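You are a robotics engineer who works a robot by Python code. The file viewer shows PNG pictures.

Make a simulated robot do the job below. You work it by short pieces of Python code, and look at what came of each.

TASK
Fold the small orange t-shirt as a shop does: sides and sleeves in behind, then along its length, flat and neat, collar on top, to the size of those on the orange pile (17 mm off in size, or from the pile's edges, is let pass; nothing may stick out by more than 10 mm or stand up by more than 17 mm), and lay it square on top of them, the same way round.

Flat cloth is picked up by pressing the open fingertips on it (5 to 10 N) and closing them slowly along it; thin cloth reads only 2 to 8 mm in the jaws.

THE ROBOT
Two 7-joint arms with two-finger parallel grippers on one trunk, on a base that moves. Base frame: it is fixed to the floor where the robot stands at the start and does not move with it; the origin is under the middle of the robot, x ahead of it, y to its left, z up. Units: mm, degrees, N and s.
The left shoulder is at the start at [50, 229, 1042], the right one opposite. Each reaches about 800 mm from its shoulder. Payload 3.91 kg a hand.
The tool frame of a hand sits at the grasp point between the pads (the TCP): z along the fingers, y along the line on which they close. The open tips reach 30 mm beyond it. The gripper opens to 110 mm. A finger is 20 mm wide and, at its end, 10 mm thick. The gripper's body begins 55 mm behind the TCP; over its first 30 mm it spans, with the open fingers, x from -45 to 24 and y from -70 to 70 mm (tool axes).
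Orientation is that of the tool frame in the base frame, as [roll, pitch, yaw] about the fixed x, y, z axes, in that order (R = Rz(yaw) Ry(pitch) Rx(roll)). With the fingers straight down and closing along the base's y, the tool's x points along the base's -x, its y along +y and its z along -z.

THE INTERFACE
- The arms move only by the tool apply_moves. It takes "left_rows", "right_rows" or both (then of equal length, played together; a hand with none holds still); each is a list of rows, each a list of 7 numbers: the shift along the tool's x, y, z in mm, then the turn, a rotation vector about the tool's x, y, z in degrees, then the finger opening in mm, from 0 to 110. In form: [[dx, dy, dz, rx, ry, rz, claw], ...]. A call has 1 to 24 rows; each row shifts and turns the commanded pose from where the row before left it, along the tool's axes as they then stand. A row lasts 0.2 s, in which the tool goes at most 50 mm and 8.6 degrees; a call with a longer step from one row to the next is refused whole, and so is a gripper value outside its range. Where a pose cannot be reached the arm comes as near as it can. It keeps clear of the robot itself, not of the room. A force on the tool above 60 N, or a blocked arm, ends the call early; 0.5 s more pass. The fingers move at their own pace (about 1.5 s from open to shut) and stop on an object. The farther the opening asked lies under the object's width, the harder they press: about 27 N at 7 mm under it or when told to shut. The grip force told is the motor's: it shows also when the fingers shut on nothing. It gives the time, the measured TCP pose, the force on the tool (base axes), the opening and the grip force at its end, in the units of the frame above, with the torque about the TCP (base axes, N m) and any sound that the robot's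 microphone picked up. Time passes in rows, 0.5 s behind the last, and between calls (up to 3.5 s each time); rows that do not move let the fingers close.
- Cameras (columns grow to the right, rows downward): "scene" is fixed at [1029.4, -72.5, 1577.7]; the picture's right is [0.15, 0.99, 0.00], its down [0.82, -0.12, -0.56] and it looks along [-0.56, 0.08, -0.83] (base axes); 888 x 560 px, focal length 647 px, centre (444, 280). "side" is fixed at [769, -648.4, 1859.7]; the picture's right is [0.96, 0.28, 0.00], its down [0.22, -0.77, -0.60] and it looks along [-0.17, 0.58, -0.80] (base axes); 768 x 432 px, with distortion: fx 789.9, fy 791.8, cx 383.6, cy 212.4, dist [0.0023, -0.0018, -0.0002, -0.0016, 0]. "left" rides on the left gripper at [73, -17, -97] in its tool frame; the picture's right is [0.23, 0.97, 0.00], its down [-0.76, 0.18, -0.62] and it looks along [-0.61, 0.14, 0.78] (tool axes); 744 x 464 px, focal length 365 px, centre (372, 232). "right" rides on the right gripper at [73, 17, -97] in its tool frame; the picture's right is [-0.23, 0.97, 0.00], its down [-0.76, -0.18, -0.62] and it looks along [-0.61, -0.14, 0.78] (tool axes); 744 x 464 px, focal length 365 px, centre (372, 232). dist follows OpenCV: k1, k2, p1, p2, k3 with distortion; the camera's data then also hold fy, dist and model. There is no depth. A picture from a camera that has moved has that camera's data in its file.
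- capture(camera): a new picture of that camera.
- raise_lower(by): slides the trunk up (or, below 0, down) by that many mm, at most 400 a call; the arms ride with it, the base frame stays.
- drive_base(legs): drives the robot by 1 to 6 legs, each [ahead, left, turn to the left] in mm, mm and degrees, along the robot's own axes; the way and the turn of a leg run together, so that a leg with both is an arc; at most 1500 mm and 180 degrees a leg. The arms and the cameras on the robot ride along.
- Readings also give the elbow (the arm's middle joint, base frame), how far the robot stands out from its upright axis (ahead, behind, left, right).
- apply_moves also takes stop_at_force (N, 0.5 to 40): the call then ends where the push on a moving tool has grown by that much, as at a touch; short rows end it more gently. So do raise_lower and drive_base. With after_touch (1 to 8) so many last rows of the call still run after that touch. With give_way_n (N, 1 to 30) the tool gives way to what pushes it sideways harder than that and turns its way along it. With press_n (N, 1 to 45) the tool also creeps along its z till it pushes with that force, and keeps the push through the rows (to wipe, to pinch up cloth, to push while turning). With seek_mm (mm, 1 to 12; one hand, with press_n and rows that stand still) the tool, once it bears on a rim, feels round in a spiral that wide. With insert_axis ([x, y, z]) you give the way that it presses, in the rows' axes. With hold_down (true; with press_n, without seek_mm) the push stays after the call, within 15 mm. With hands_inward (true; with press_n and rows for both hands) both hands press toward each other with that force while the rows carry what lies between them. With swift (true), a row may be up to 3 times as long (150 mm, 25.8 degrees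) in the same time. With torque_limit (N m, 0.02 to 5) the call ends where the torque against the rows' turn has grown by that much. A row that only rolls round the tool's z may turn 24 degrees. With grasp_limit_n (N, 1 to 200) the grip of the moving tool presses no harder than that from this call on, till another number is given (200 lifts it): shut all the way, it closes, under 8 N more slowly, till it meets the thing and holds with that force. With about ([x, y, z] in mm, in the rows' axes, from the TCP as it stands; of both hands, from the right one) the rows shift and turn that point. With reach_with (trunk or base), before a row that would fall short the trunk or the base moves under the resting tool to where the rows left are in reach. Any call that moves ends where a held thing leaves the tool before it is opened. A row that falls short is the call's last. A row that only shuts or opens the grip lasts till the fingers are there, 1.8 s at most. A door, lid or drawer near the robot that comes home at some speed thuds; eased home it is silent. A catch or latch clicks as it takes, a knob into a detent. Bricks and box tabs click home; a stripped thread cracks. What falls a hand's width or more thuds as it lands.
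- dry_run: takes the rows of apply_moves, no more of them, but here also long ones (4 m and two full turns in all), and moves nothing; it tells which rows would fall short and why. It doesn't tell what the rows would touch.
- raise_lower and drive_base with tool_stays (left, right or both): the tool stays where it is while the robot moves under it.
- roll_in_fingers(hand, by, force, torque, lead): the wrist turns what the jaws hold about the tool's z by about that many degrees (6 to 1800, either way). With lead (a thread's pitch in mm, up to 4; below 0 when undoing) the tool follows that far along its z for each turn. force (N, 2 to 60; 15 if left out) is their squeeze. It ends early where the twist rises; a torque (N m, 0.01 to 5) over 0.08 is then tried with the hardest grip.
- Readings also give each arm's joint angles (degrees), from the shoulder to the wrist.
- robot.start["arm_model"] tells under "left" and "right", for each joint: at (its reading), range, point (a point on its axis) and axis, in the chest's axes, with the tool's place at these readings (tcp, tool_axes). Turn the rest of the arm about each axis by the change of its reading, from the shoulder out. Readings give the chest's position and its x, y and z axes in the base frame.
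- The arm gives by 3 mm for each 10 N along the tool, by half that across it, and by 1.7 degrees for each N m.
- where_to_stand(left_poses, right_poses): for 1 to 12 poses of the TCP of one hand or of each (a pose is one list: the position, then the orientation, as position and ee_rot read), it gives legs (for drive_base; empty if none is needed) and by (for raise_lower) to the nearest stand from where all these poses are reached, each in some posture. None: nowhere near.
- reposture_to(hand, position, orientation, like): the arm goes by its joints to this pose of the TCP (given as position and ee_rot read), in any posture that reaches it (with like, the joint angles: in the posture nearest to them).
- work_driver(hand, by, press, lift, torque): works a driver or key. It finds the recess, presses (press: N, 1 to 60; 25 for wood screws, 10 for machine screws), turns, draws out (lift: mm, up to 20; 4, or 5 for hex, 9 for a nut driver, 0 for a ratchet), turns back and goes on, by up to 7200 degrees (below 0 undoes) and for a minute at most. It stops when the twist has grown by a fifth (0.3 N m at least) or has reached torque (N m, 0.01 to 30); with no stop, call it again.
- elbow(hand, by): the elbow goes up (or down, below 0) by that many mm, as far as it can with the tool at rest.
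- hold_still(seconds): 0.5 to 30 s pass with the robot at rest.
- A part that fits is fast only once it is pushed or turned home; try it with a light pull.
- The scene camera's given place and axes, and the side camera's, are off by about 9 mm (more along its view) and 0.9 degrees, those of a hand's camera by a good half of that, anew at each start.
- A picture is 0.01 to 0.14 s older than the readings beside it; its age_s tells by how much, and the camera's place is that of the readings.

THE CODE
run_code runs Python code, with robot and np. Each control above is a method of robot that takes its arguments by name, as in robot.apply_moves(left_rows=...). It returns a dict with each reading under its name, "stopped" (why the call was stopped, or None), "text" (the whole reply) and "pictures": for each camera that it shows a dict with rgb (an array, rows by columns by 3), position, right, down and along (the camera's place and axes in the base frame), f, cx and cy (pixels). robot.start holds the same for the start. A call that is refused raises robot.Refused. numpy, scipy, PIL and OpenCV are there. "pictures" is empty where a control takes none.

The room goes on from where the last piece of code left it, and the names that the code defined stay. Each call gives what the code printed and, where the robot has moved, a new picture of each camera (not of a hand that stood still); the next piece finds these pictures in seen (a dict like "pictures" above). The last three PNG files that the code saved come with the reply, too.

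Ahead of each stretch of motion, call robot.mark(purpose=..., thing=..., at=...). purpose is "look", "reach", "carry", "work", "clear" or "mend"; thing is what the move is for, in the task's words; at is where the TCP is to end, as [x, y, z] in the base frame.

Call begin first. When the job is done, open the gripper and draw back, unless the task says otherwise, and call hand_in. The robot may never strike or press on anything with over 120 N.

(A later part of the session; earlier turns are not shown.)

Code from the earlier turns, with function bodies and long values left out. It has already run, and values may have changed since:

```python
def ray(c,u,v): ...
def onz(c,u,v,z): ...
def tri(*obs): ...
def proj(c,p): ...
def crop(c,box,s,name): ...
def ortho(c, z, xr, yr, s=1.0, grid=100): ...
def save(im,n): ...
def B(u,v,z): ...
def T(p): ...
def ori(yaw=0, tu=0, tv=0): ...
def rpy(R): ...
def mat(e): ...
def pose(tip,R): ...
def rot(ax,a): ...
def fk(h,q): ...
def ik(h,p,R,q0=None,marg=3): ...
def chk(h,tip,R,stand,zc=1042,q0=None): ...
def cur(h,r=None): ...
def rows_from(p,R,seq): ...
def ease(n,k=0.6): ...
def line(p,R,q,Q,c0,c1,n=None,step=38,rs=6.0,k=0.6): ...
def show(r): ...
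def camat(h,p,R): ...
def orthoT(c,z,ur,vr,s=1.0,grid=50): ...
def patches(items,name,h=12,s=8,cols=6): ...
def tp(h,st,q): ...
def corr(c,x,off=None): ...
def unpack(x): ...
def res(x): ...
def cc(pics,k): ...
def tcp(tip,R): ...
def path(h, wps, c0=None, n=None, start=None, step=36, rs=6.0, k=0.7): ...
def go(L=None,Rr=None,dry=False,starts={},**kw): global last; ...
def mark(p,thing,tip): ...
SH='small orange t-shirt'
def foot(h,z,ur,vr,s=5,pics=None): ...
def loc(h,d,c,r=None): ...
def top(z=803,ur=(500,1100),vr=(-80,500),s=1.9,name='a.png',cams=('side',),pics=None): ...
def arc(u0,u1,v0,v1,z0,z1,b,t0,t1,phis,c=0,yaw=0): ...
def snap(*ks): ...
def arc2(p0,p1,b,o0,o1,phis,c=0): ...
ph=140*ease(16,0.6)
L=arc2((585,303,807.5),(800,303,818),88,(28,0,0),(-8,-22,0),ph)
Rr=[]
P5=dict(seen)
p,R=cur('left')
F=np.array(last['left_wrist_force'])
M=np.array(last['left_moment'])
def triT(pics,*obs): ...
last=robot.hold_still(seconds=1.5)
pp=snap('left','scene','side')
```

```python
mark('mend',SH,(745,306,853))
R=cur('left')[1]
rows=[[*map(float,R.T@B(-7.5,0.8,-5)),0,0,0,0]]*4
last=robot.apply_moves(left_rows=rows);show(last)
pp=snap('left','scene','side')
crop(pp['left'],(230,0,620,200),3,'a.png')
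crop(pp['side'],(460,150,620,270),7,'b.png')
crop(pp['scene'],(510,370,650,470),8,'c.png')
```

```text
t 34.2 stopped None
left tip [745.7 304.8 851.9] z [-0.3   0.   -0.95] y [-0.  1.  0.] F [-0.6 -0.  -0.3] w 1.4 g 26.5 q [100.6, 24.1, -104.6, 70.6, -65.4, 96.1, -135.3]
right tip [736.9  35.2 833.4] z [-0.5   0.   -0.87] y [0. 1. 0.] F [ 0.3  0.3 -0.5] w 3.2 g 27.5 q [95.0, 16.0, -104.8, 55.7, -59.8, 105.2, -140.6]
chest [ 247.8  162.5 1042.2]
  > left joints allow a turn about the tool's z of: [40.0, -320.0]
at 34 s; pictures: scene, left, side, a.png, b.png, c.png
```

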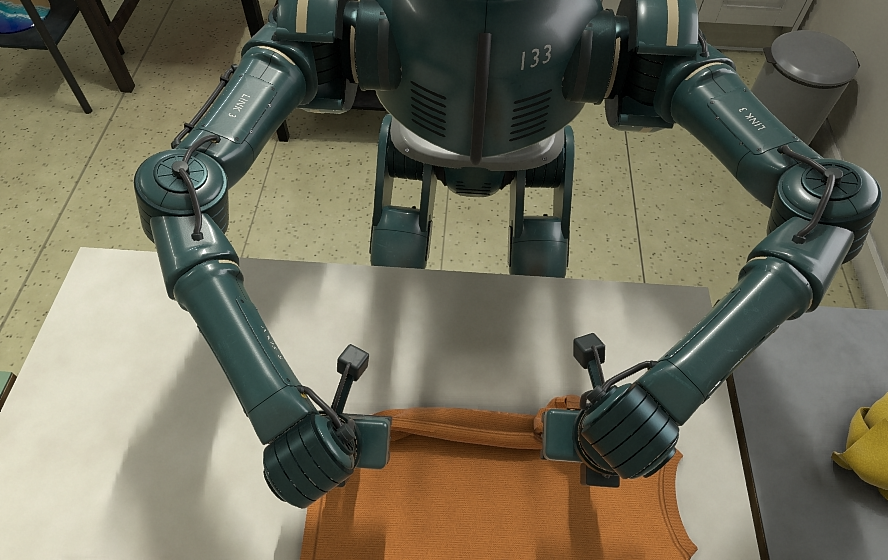

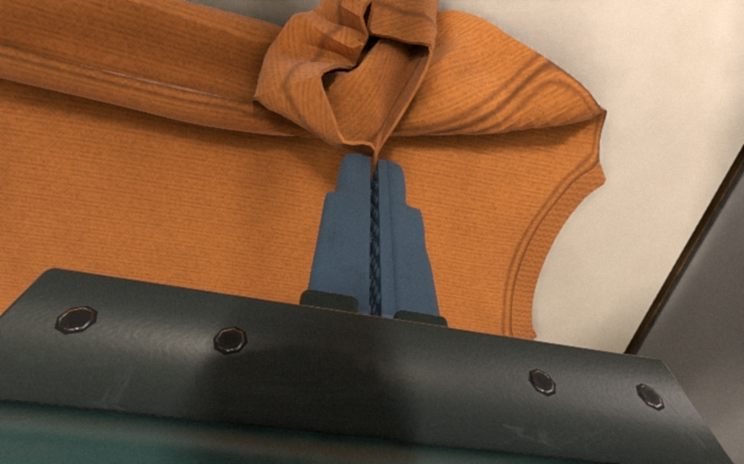

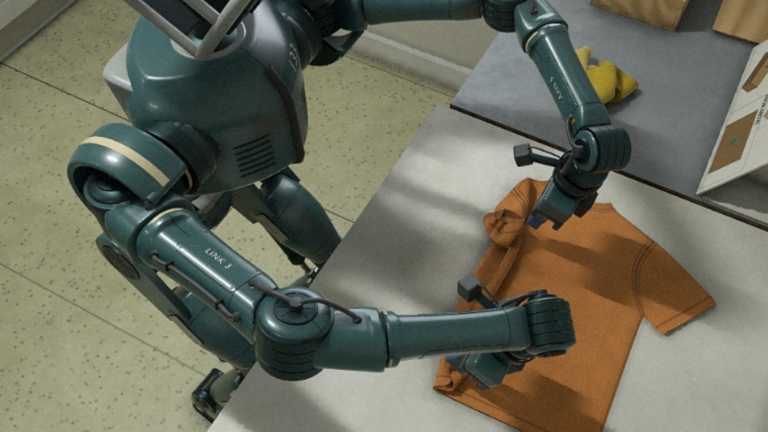

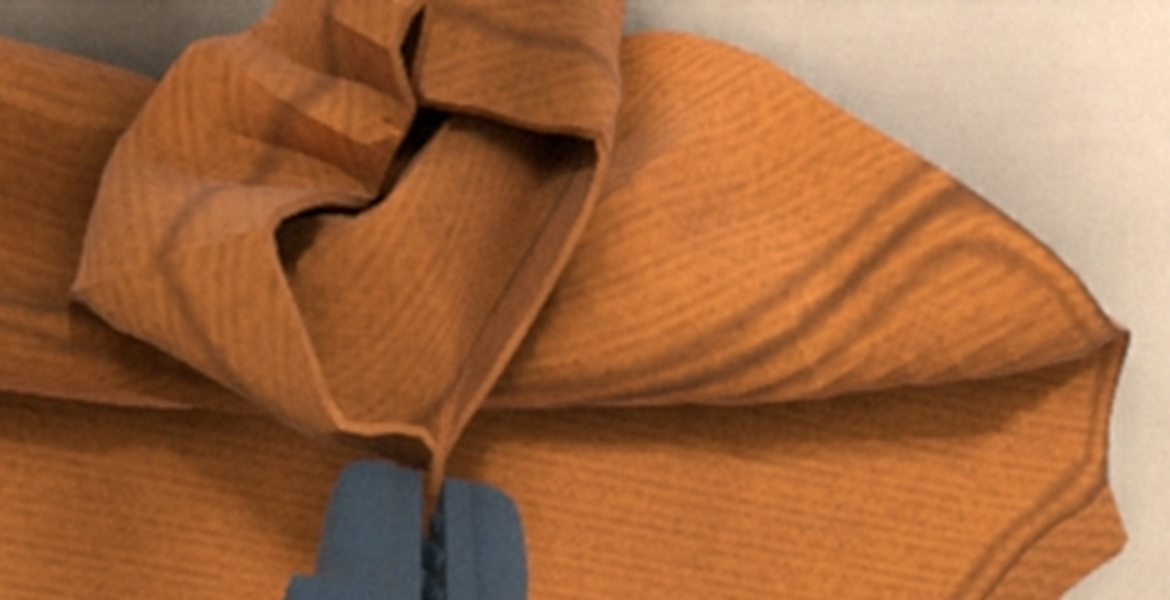

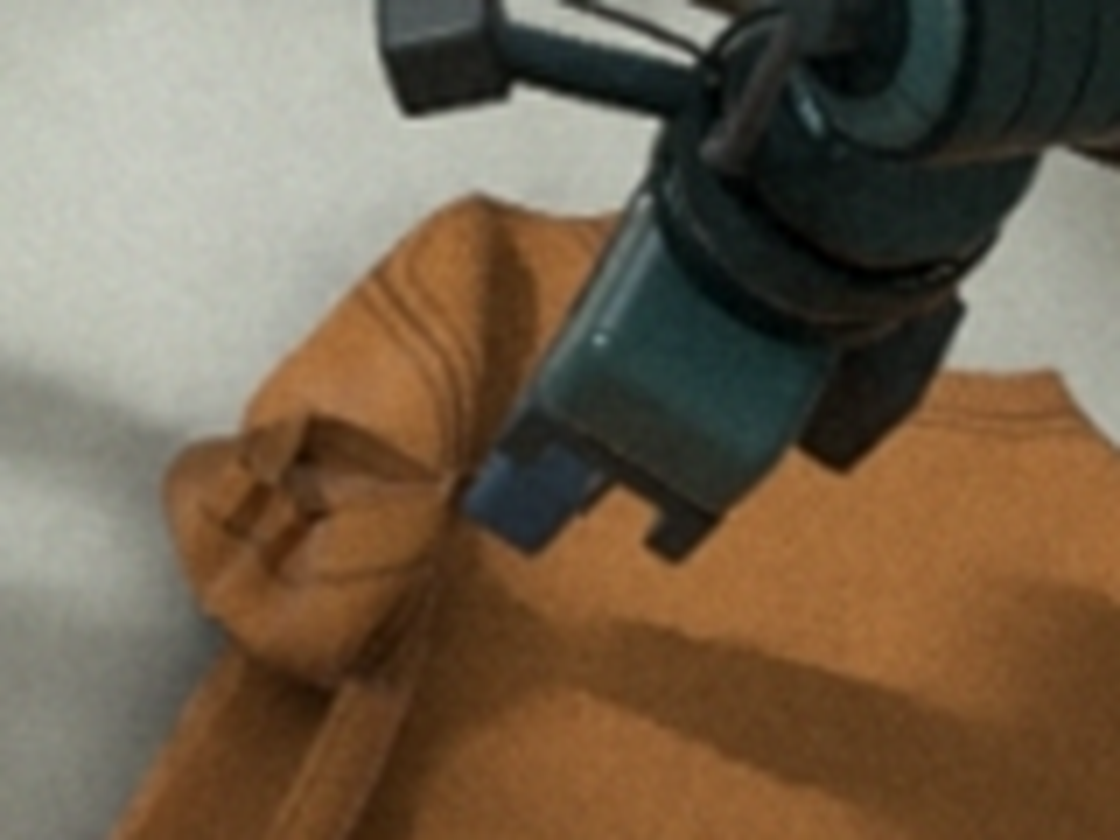

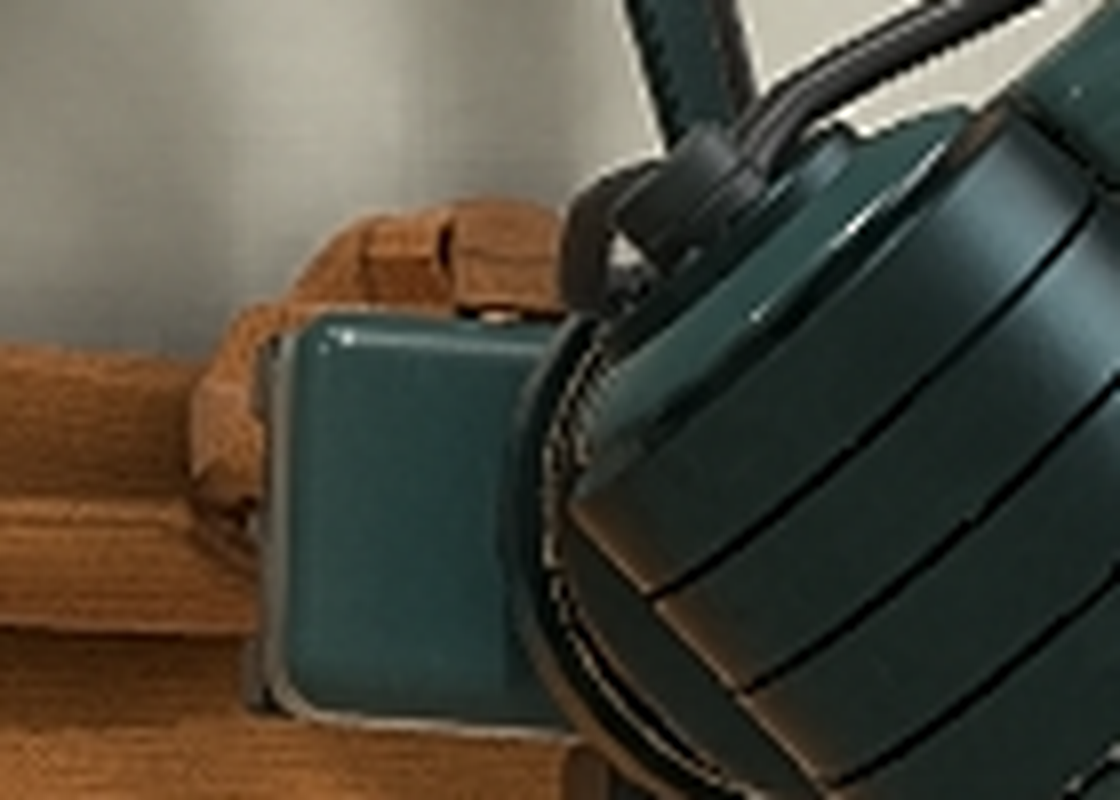

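```python
mark('mend',SH,(688,316,905))
L=path('left',[((715,311,868),ori(0,-12),0),((690,316,876),ori(0,-5),0)],n=6)
go(L)
R=cur('left')[1]
last=robot.apply_moves(left_rows=[[*map(float,R.T@B(0,0,4)),0,0,0,0]]*12,stop_at_force=10);show(last)
pp=snap('left','scene','side')
crop(pp['left'],(200,0,590,260),3,'a.png')
crop(pp['side'],(440,130,600,270),7,'b.png')
```

```text
t 35.9 stopped None
left tip [689.9 316.1 876.3] z [-0.09  0.   -1.  ] y [0. 1. 0.] F [ 0.2 -0.3 -0.2] w 1.4 g 26.1 q [108.8, 37.7, -104.9, 100.4, -71.6, 87.0, -120.5]
right tip [736.8  35.3 833.5] z [-0.49  0.   -0.87] y [0. 1. 0.] F [ 0.5  0.4 -0.4] w 3.2 g 27.1 q [95.0, 16.0, -104.7, 55.7, -59.8, 105.2, -140.6]
chest [ 247.8  162.4 1041.9]
  > left joints allow a turn about the tool's z of: [50.0, -310.0]
t 38.6 stopped stopped in row 11 (left hand): the force on the tool changed by as much as was asked; the commanded pose now lies on the row's line, as far along as the tool got
left tip [690.  317.3 904.9] z [-0.09  0.   -1.  ] y [0. 1. 0.] F [-0.7 -0.4 -8.3] w 1.4 g 27.0 q [110.9, 37.7, -102.6, 99.2, -69.4, 90.5, -120.9]
right tip [737.1  35.4 833.7] z [-0.5   0.   -0.87] y [ 0.  1. -0.] F [ 0.5  0.7 -0.3] w 3.2 g 27.3 q [95.1, 16.0, -104.7, 55.7, -59.8, 105.2, -140.6]
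chest [ 248.1  162.6 1042. ]
  > left joints allow a turn about the tool's z of: [50.0, -310.0]
  > stopped in row 11 (left hand): the force on the tool changed by as much as was asked; the commanded pose now lies on the row's line, as far along as the tool got
at 39 s; pictures: scene, left, side, a.png, b.png
```

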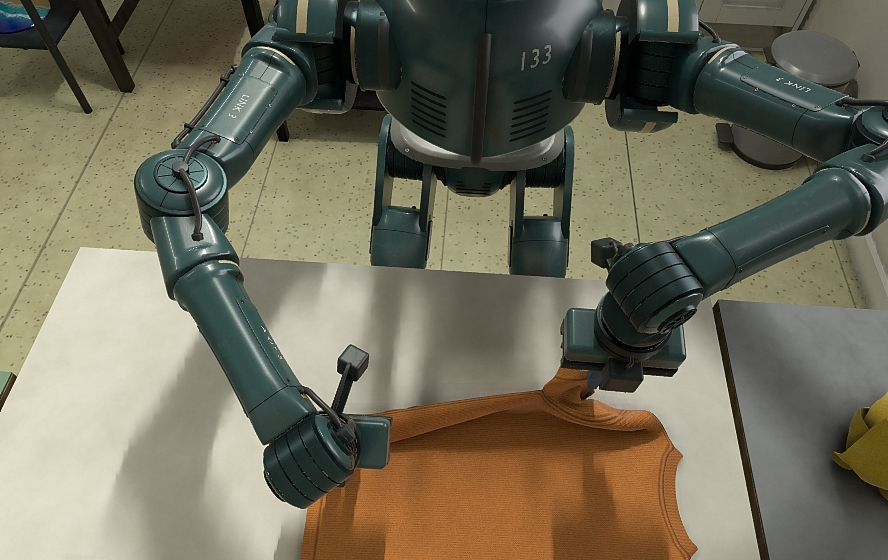

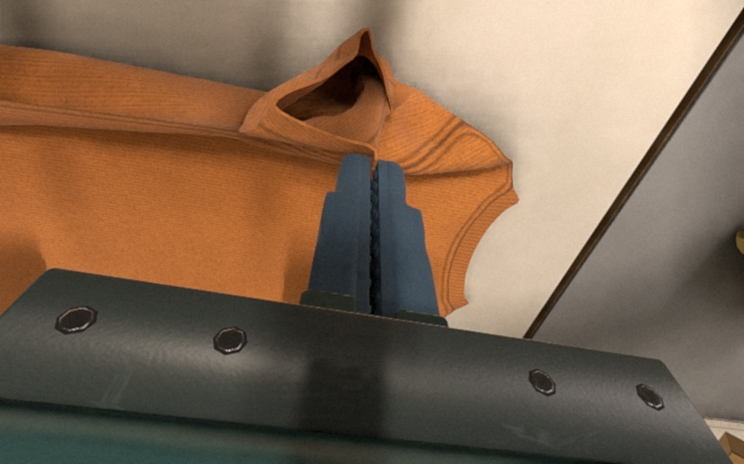

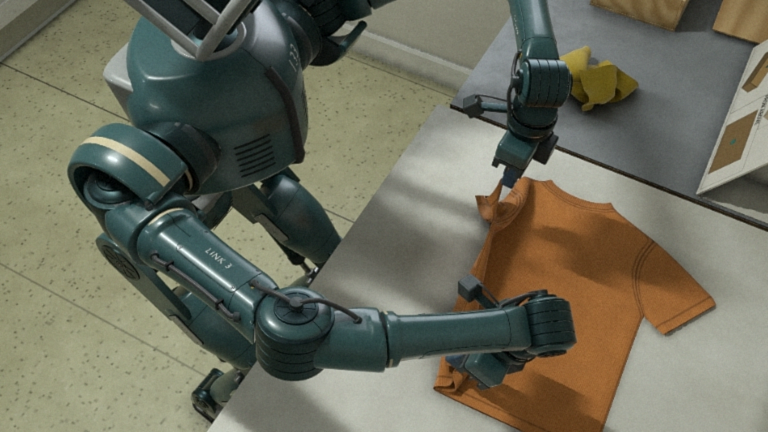

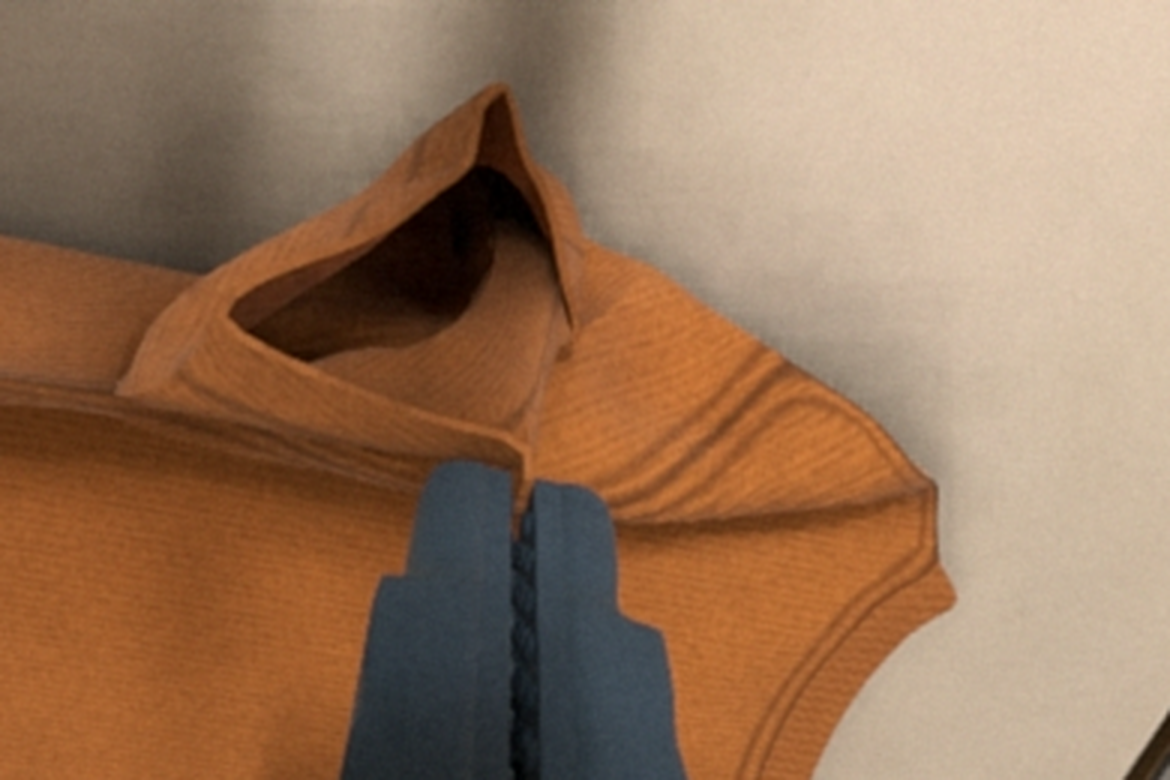

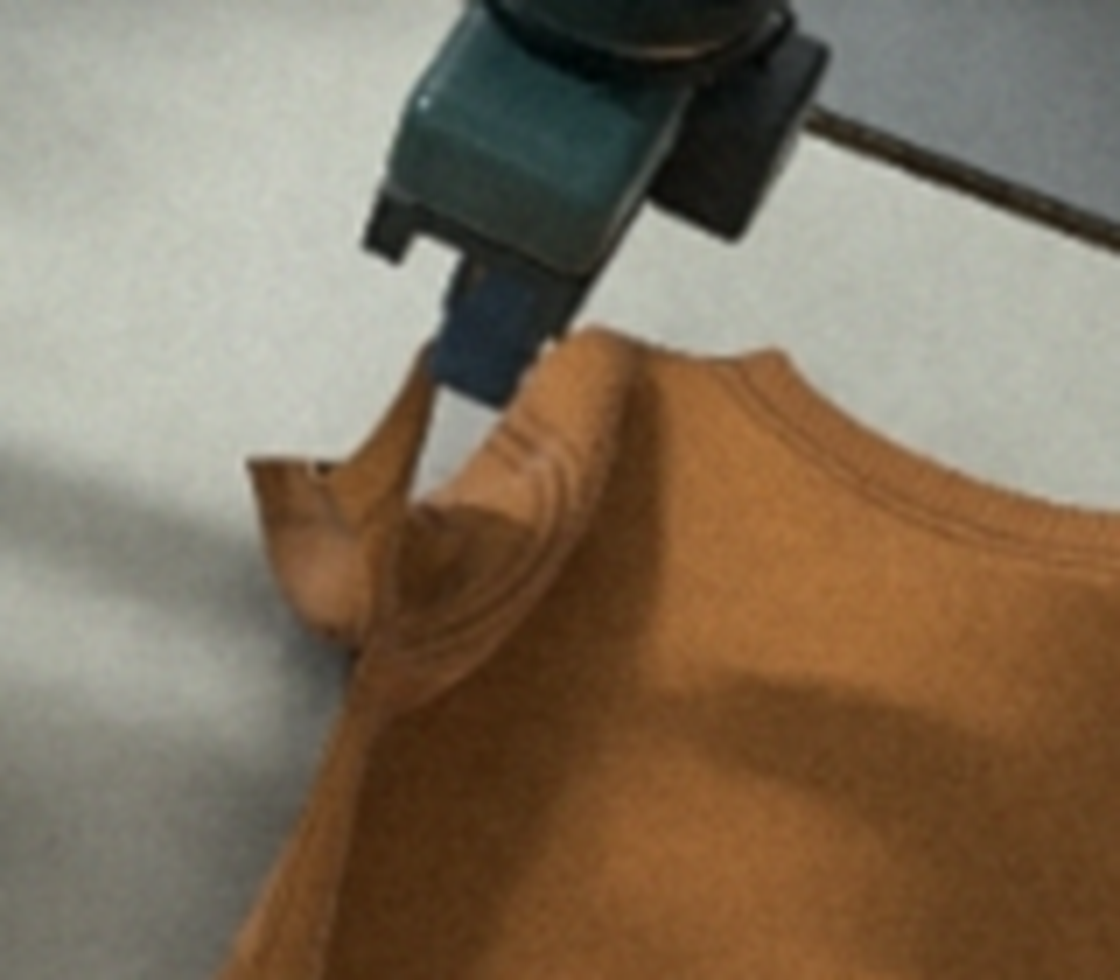

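```python
mark('mend',SH,(688,316,920))
R=cur('left')[1]
for i in range(2):
    last=robot.apply_moves(left_rows=[[*map(float,R.T@B(0,0,3)),0,0,0,0]]*3,stop_at_force=10)
    F=T(last['left_wrist_force']);print(T(cur('left')[0]),F,last['left_gripper_width'],last['stopped'])
    if F[2]>-4 or F[2]<-20: break
show(last)
pp=snap('left','side')
crop(pp['left'],(200,0,590,260),3,'a.png')
crop(pp['side'],(440,130,600,270),7,'b.png')
```

```text
[692.22 317.24 940.7 ] [ -1.84  -0.01 -15.1 ] 1.4 None
[692.19 316.93 946.  ] [ -2.91   0.16 -24.6 ] 1.4 None
t 41.1 stopped None
left tip [689.5 317.  916.1] z [-0.09  0.   -1.  ] y [0.01 1.   0.  ] F [ -2.9   0.2 -24.6] w 1.4 g 26.3 q [111.9, 37.5, -101.7, 98.7, -68.5, 91.9, -120.9]
right tip [737.7  35.8 833.1] z [-0.5   0.   -0.87] y [ 0.  1. -0.] F [ 0.3  0.9 -0.1] w 3.2 g 26.9 q [95.1, 16.0, -104.7, 55.7, -59.8, 105.2, -140.6]
chest [ 248.9  162.8 1041.5]
  > left joints allow a turn about the tool's z of: [50.0, -310.0]
at 41 s; pictures: scene, left, side, a.png, b.png
```

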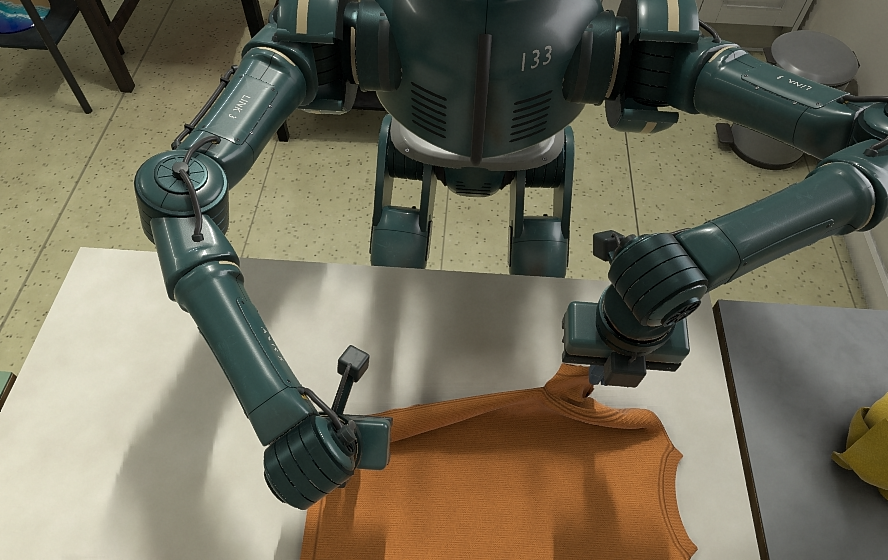

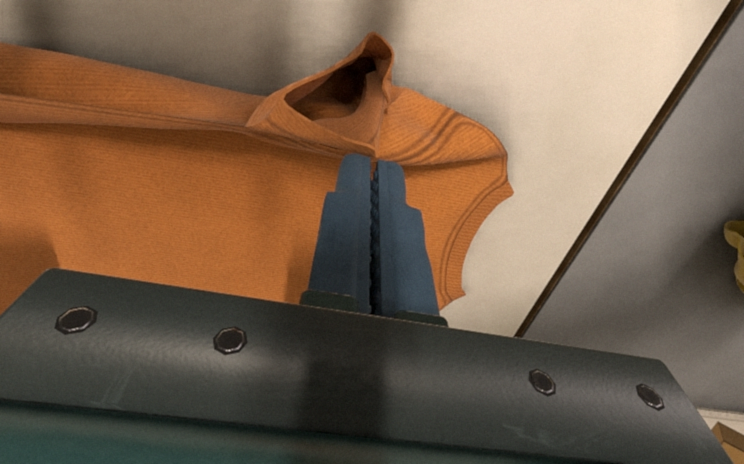

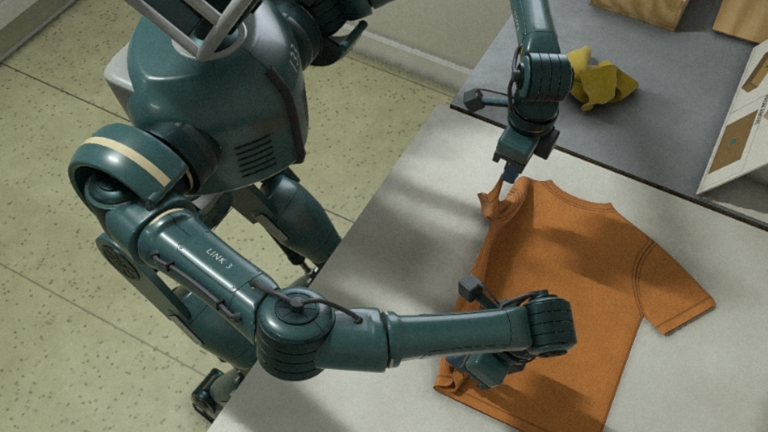

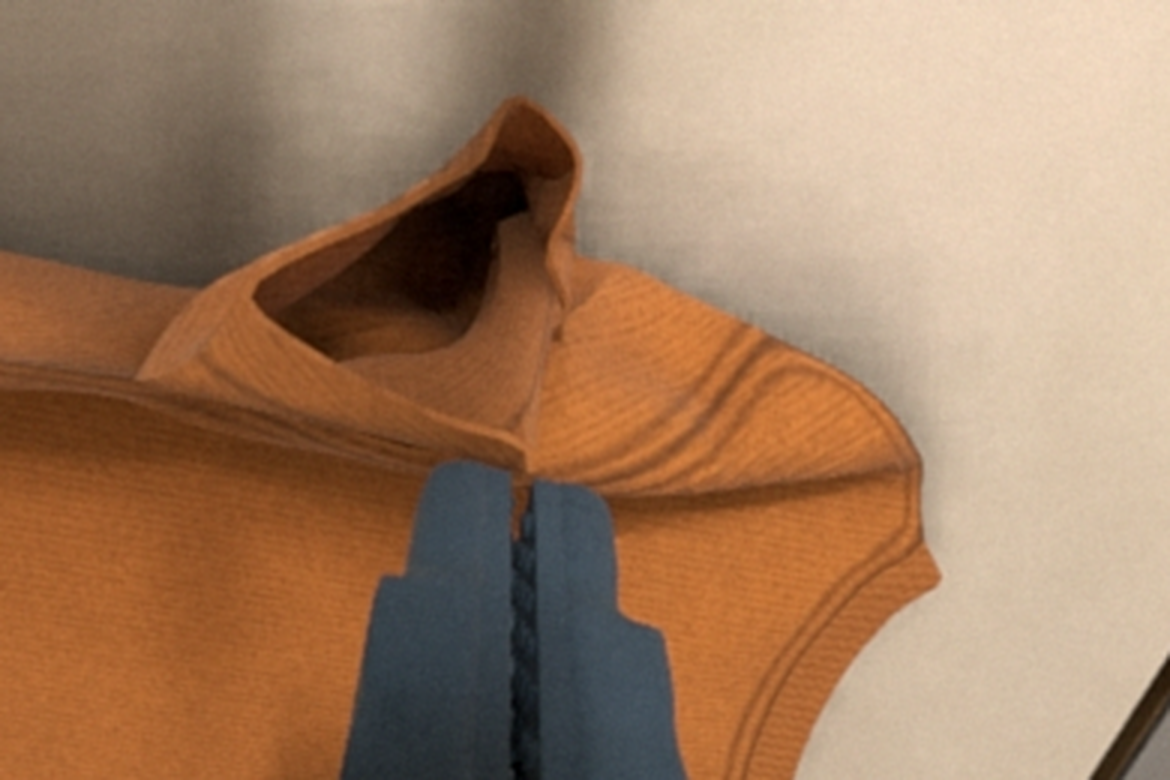

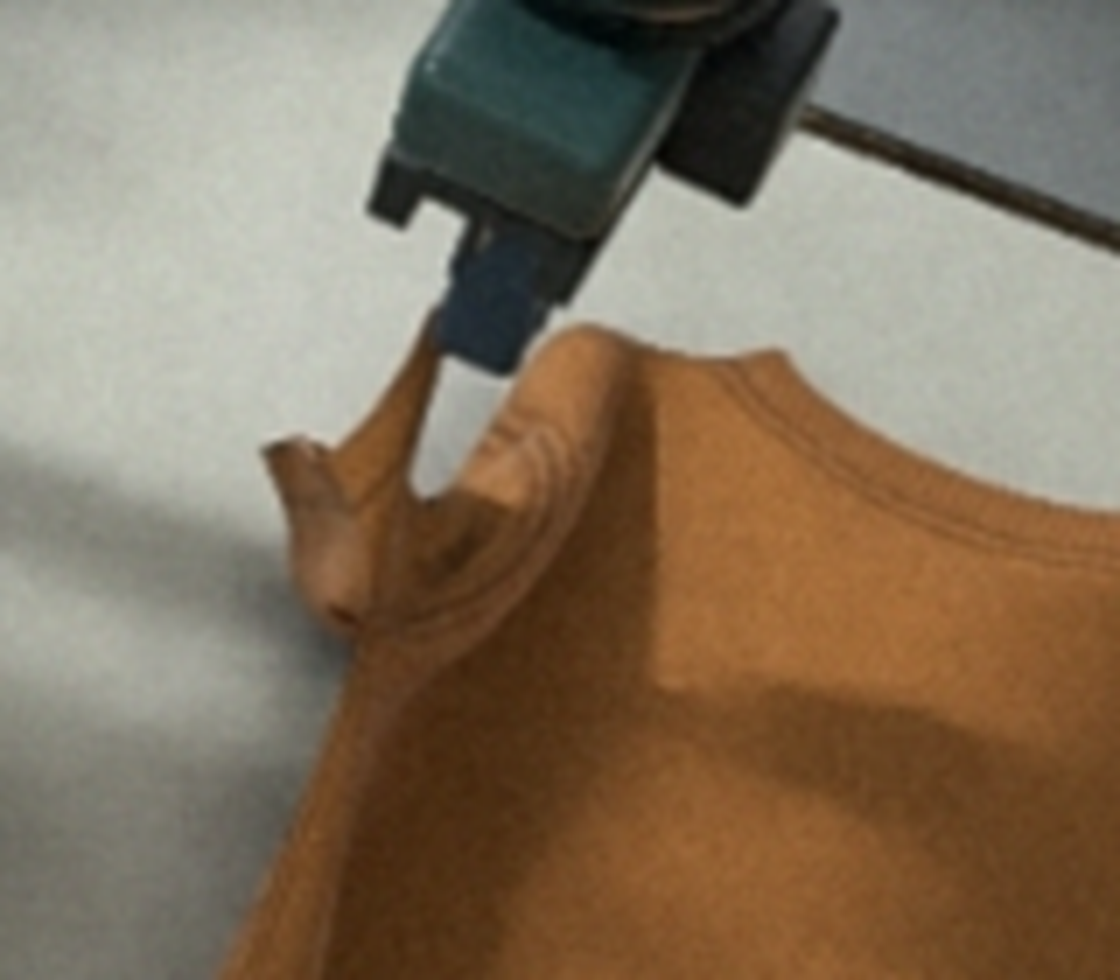

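```python
mark('mend',SH,(688,316,928))
R=cur('left')[1]
for i in range(5):
    last=robot.apply_moves(left_rows=[[*map(float,R.T@B(-0.3,0,2)),0,0,0,0]]*2)
    F=T(last['left_wrist_force']);print(T(cur('left')[0]),F,last['left_gripper_width'],last['stopped'])
    if F[2]>-10 or F[2]<-35 or last['stopped']: break
show(last)
pp=snap('left','side')
crop(pp['left'],(200,0,590,260),3,'a.png')
crop(pp['side'],(440,130,600,270),7,'b.png')
```

```text
[691.89 317.78 948.  ] [ -2.89   0.06 -28.1 ] 1.4 None
[690.99 317.68 950.4 ] [ -3.12   0.21 -31.8 ] 1.4 None
[690.09 316.25 967.7 ] [ 0.12 -0.08  0.1 ] 0.0 stopped in row 2 (left hand): the held thing left the tool; the commanded pose is now the measured one
t 43.5 stopped stopped in row 2 (left hand): the held thing left the tool; the commanded pose is now the measured one
left tip [687.5 316.2 937.8] z [-0.09 -0.   -1.  ] y [ 0.01  1.   -0.  ] F [ 0.1 -0.1  0.1] w 0.0 g 16.8 q [113.5, 37.4, -100.4, 97.8, -66.8, 94.2, -121.1]
right tip [736.8  35.  832.9] z [-0.5   0.   -0.87] y [ 0.  1. -0.] F [ 0.3 -0.  -0.3] w 3.2 g 27.1 q [95.0, 16.0, -104.8, 55.7, -59.9, 105.1, -140.6]
chest [ 247.4  162.2 1041.9]
  > left joints allow a turn about the tool's z of: [50.0, -310.0]
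  > stopped in row 2 (left hand): the held thing left the tool; the commanded pose is now the measured one
at 44 s; pictures: scene, left, side, a.png, b.png
```

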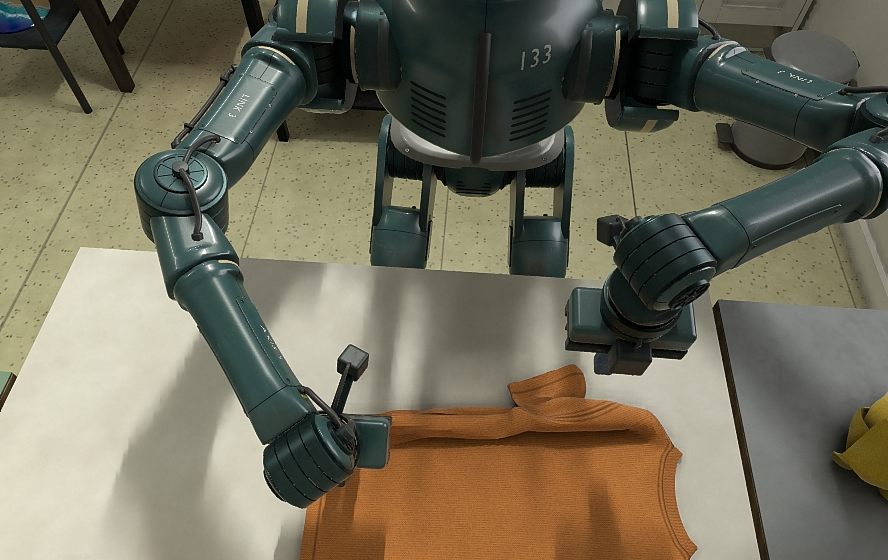

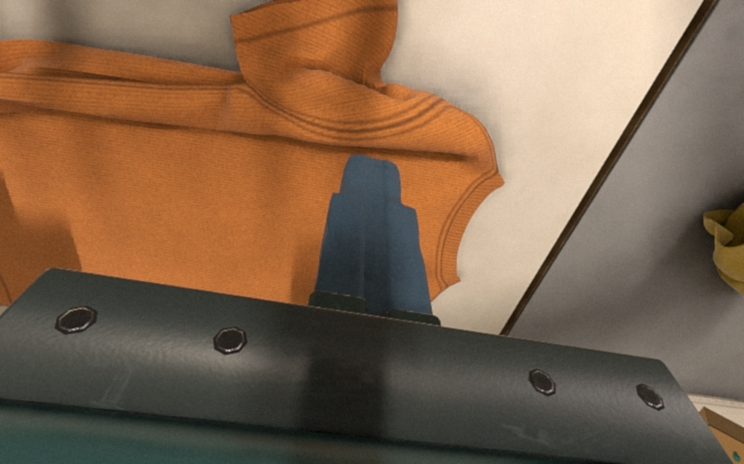

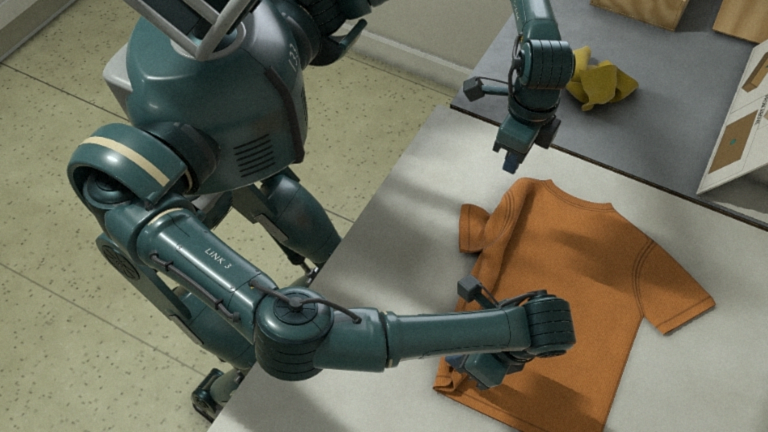

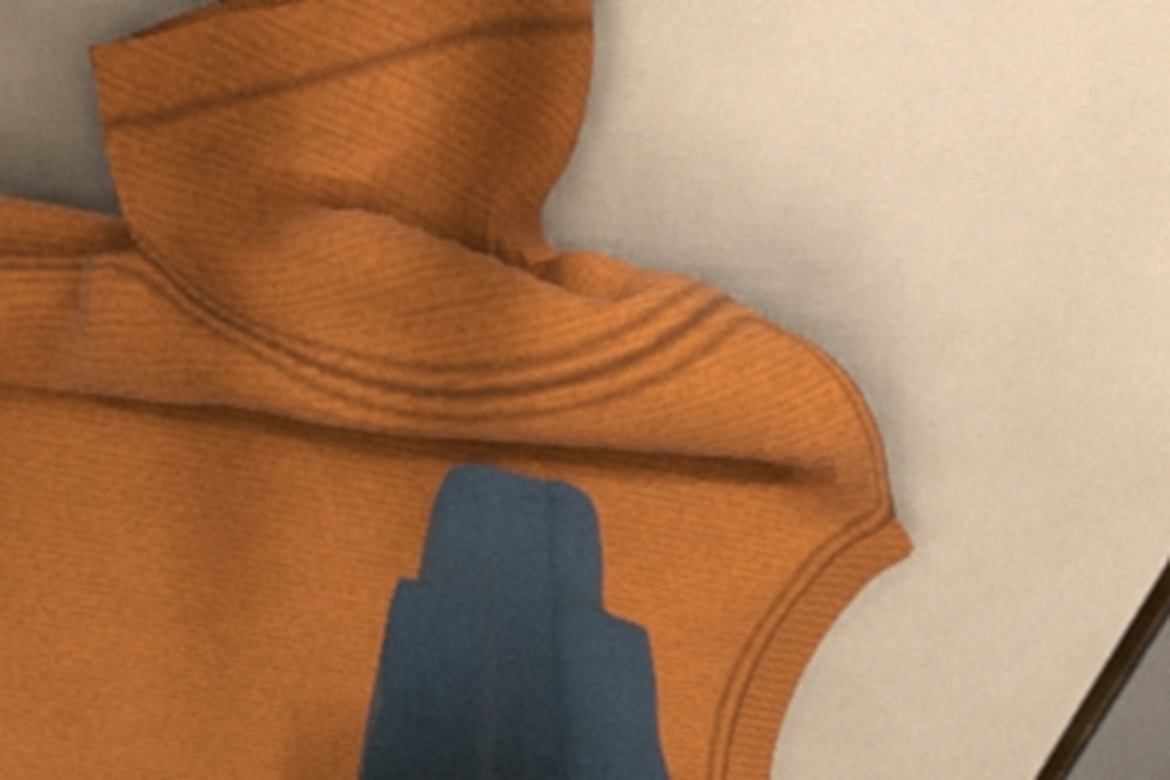

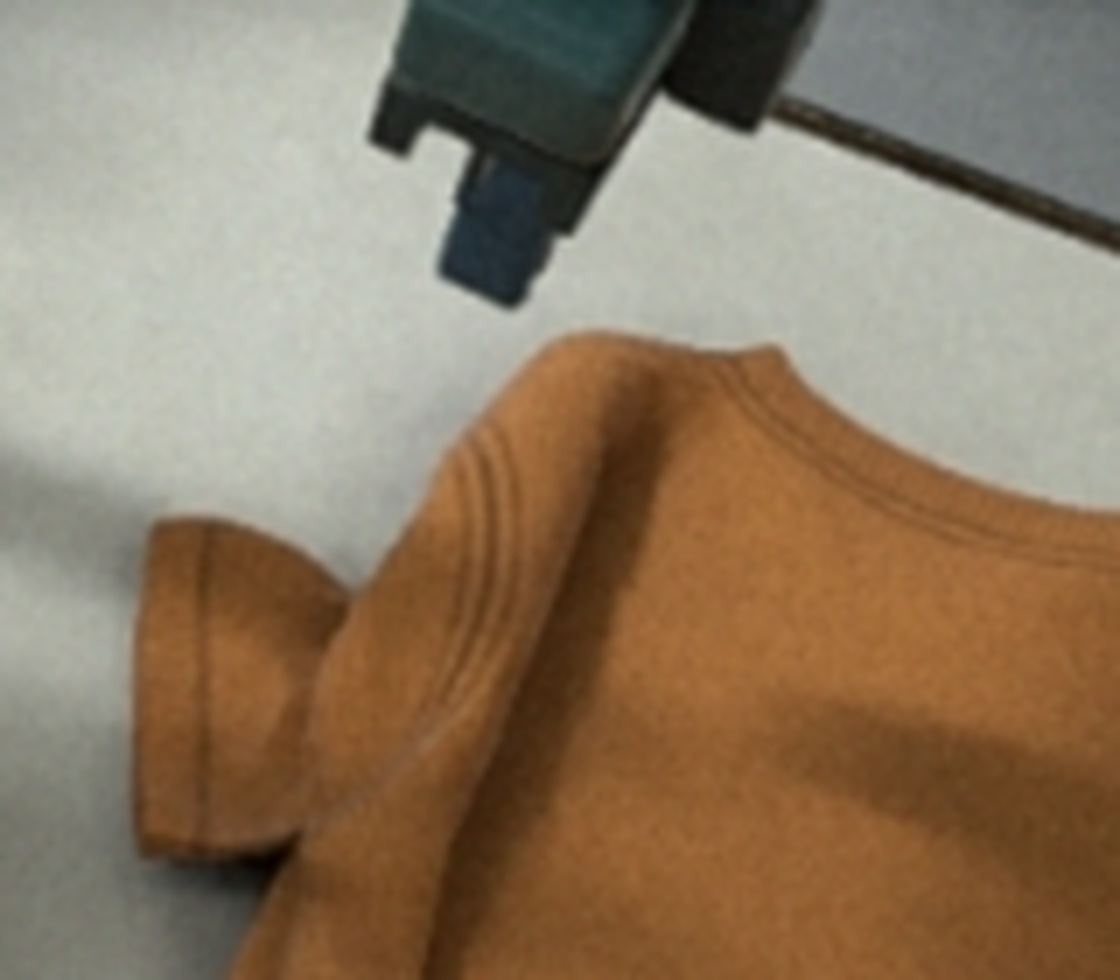

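```python
P6=dict(seen)
crop(seen['left'],(320,30,450,130),9,'a.png')
crop(seen['scene'],(500,355,640,445),8,'b.png')
for z in(800,805,815,825): print(z,T(onz(cc(seen,'left'),381,86,z)),T(onz(cc(seen,'scene'),585,398,z)))
top(ur=(560,860),vr=(150,480),s=1.8,cams=('left','scene'),name='c.png')
```

```text
800 [679.77 325.16 800.  ] [667.1  323.47 800.  ]
805 [678.79 324.73 805.  ] [669.38 322.39 805.  ]
815 [676.82 323.87 815.  ] [673.93 320.22 815.  ]
825 [674.85 323.01 825.  ] [678.48 318.05 825.  ]
at 44 s; pictures: a.png, b.png, c.png
```

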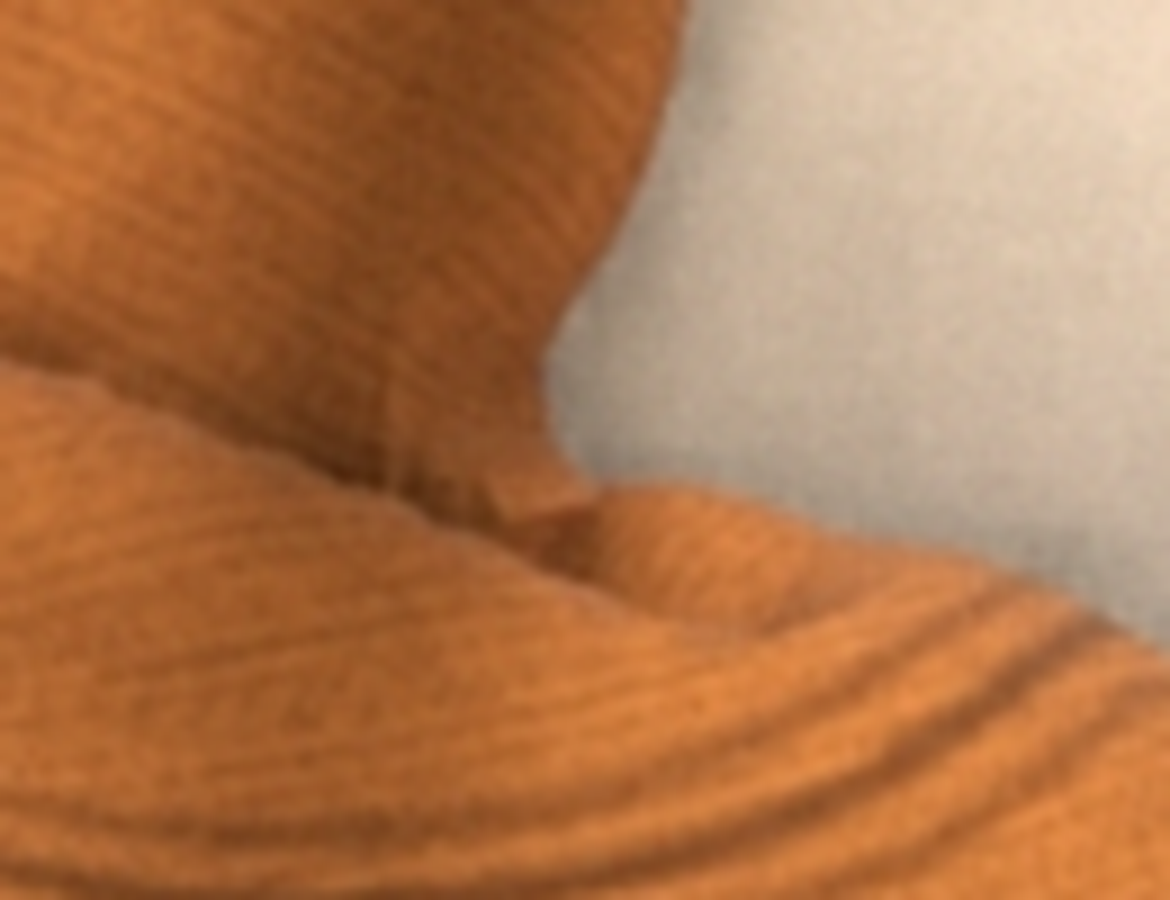

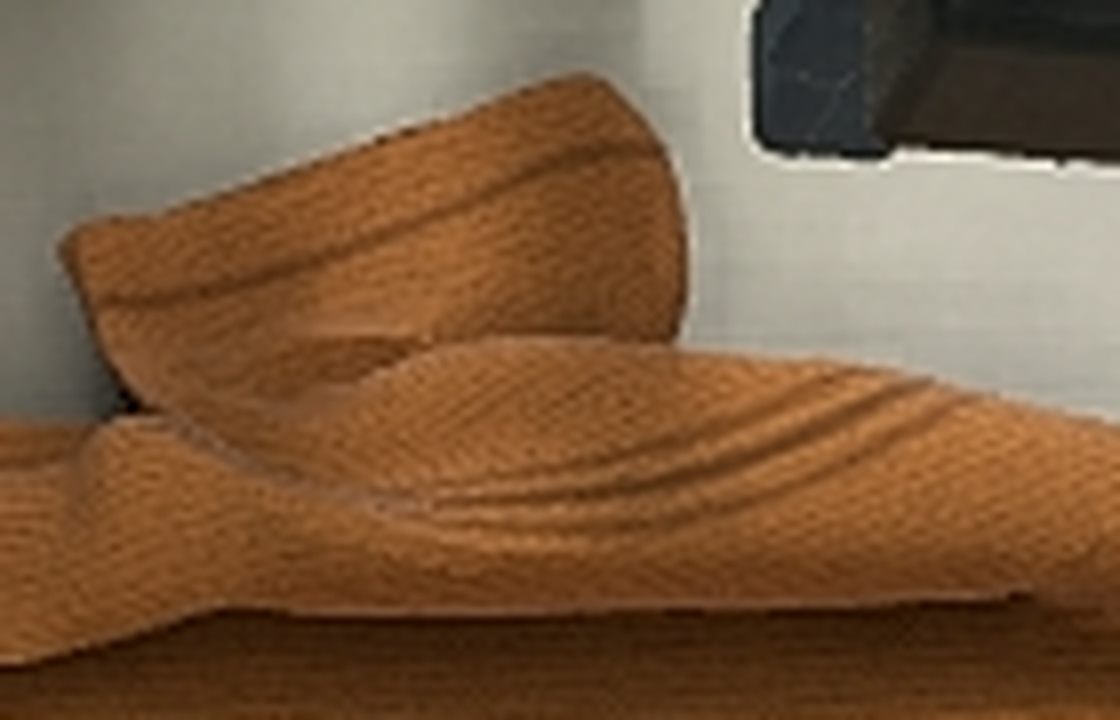

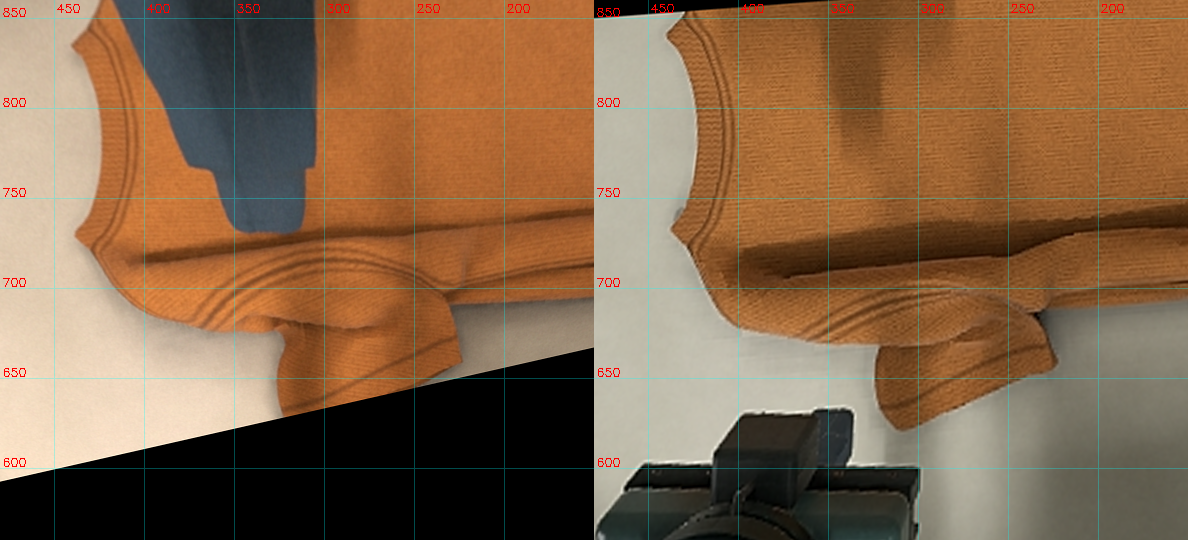

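```python
print('tip',triT(P6,('scene',500+590/8,355+75/8),('side',440+155/7,130+522/7)))
print('cuff low corner',triT(P6,('scene',500+58/8,355+240/8),('side',440+142/7,130+855/7),('left',200+92/3,48/3)))
print('hem line top',triT(P6,('scene',500+665/8,355+150/8),('side',440+212/7,130+522/7),('left',200+590/3,22/3)))
print('hem line low',triT(P6,('scene',500+95/8,355+300/8),('side',440+200/7,130+855/7),('left',200+105/3,122/3)))
print('shoulder seam',triT(P6,('scene',500+930/8,355+380/8),('side',440+470/7,130+440/7),('left',200+722/3,300/3)))
top(z=803,ur=(560,1100),vr=(-60,480),s=2)
crop(seen['side'],(420,340,520,420),9,'b.png')
```

```text
tip (array([624.2, 309.3, 807.4]), [0.3, 0.3])
cuff low corner (array([660. , 223.7, 803.3]), [1.6, 2.1, 0.9])
hem line top (array([632.7, 323.5, 797.5]), [1.0, 1.3, 0.6])
hem line low (array([672.4, 228.3, 807.5]), [2.0, 2.3, 0.5])
shoulder seam (array([678.6, 362.4, 815. ]), [3.7, 3.6, 3.2])
at 44 s; pictures: a.png, b.png
```

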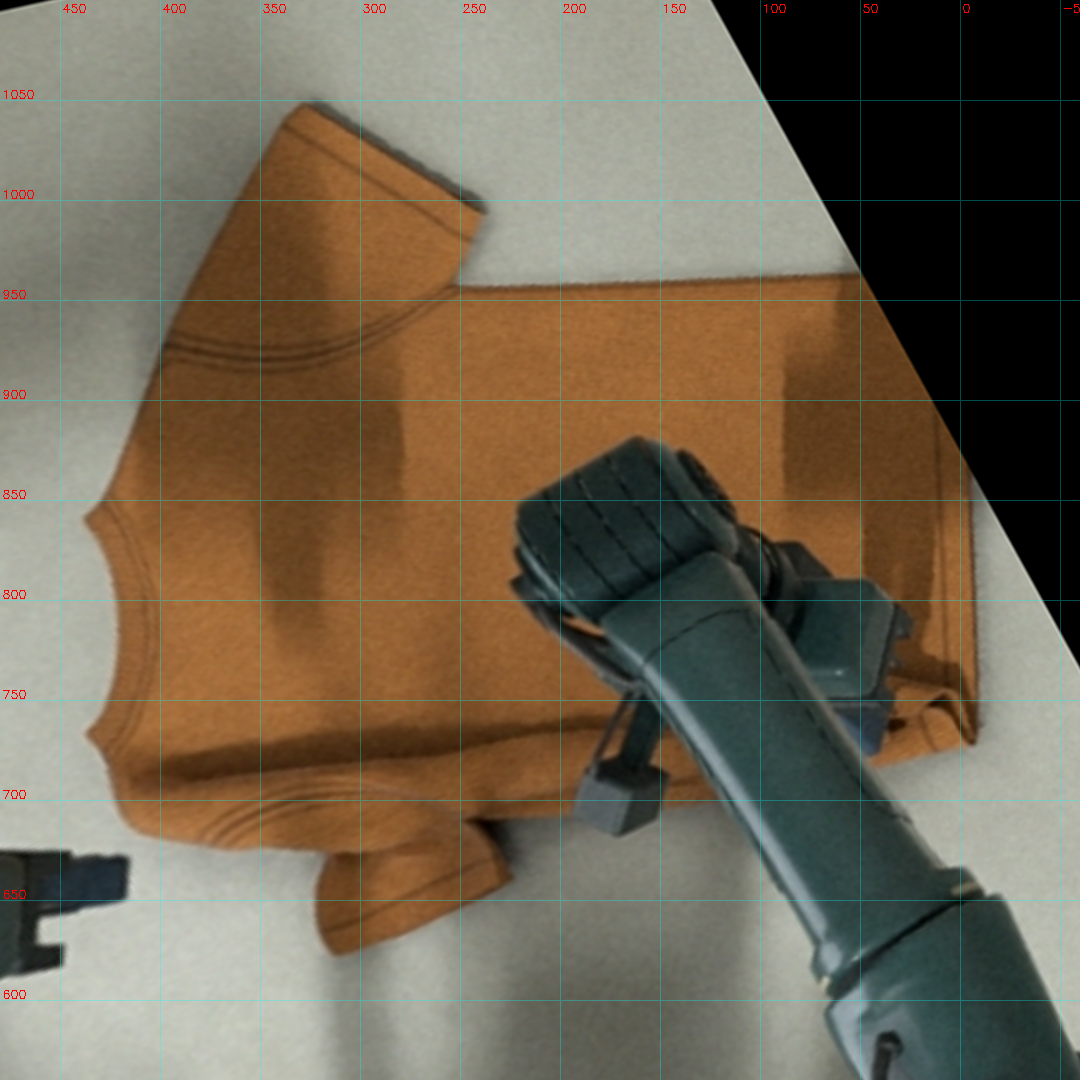

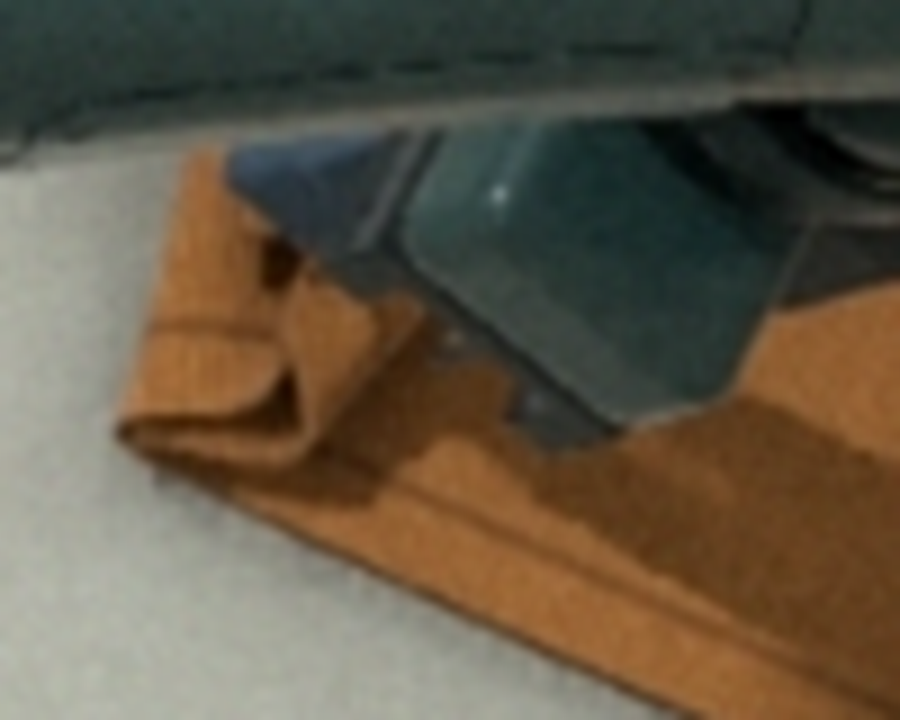

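```python
mark('mend',SH,(645,299,803))
L=path('left',[((650,300,850),ori(18),54),((645,299,815),ori(22),58)],n=8)
go(L)
pp=snap('left');save(foot('left',803,(590,710),(210,370),6,pp),'a.png')
```

```text
t 45.7 stopped None
left tip [644.7 299.  814.7] z [-0.  0. -1.] y [-0.37  0.93  0.  ] F [ 0.2  0.1 -0.1] w 57.5 g 0.0 q [105.5, 39.2, -109.5, 115.5, -83.1, 76.6, -84.7]
right tip [737.   35.  832.7] z [-0.49  0.   -0.87] y [0. 1. 0.] F [ 0.3 -0.  -0.2] w 3.2 g 27.1 q [95.0, 16.0, -104.8, 55.7, -59.9, 105.1, -140.6]
chest [ 247.6  162.3 1041.9]
  > left joints allow a turn about the tool's z of: [80.0, -270.0]
at 46 s; pictures: scene, left, side, a.png
```

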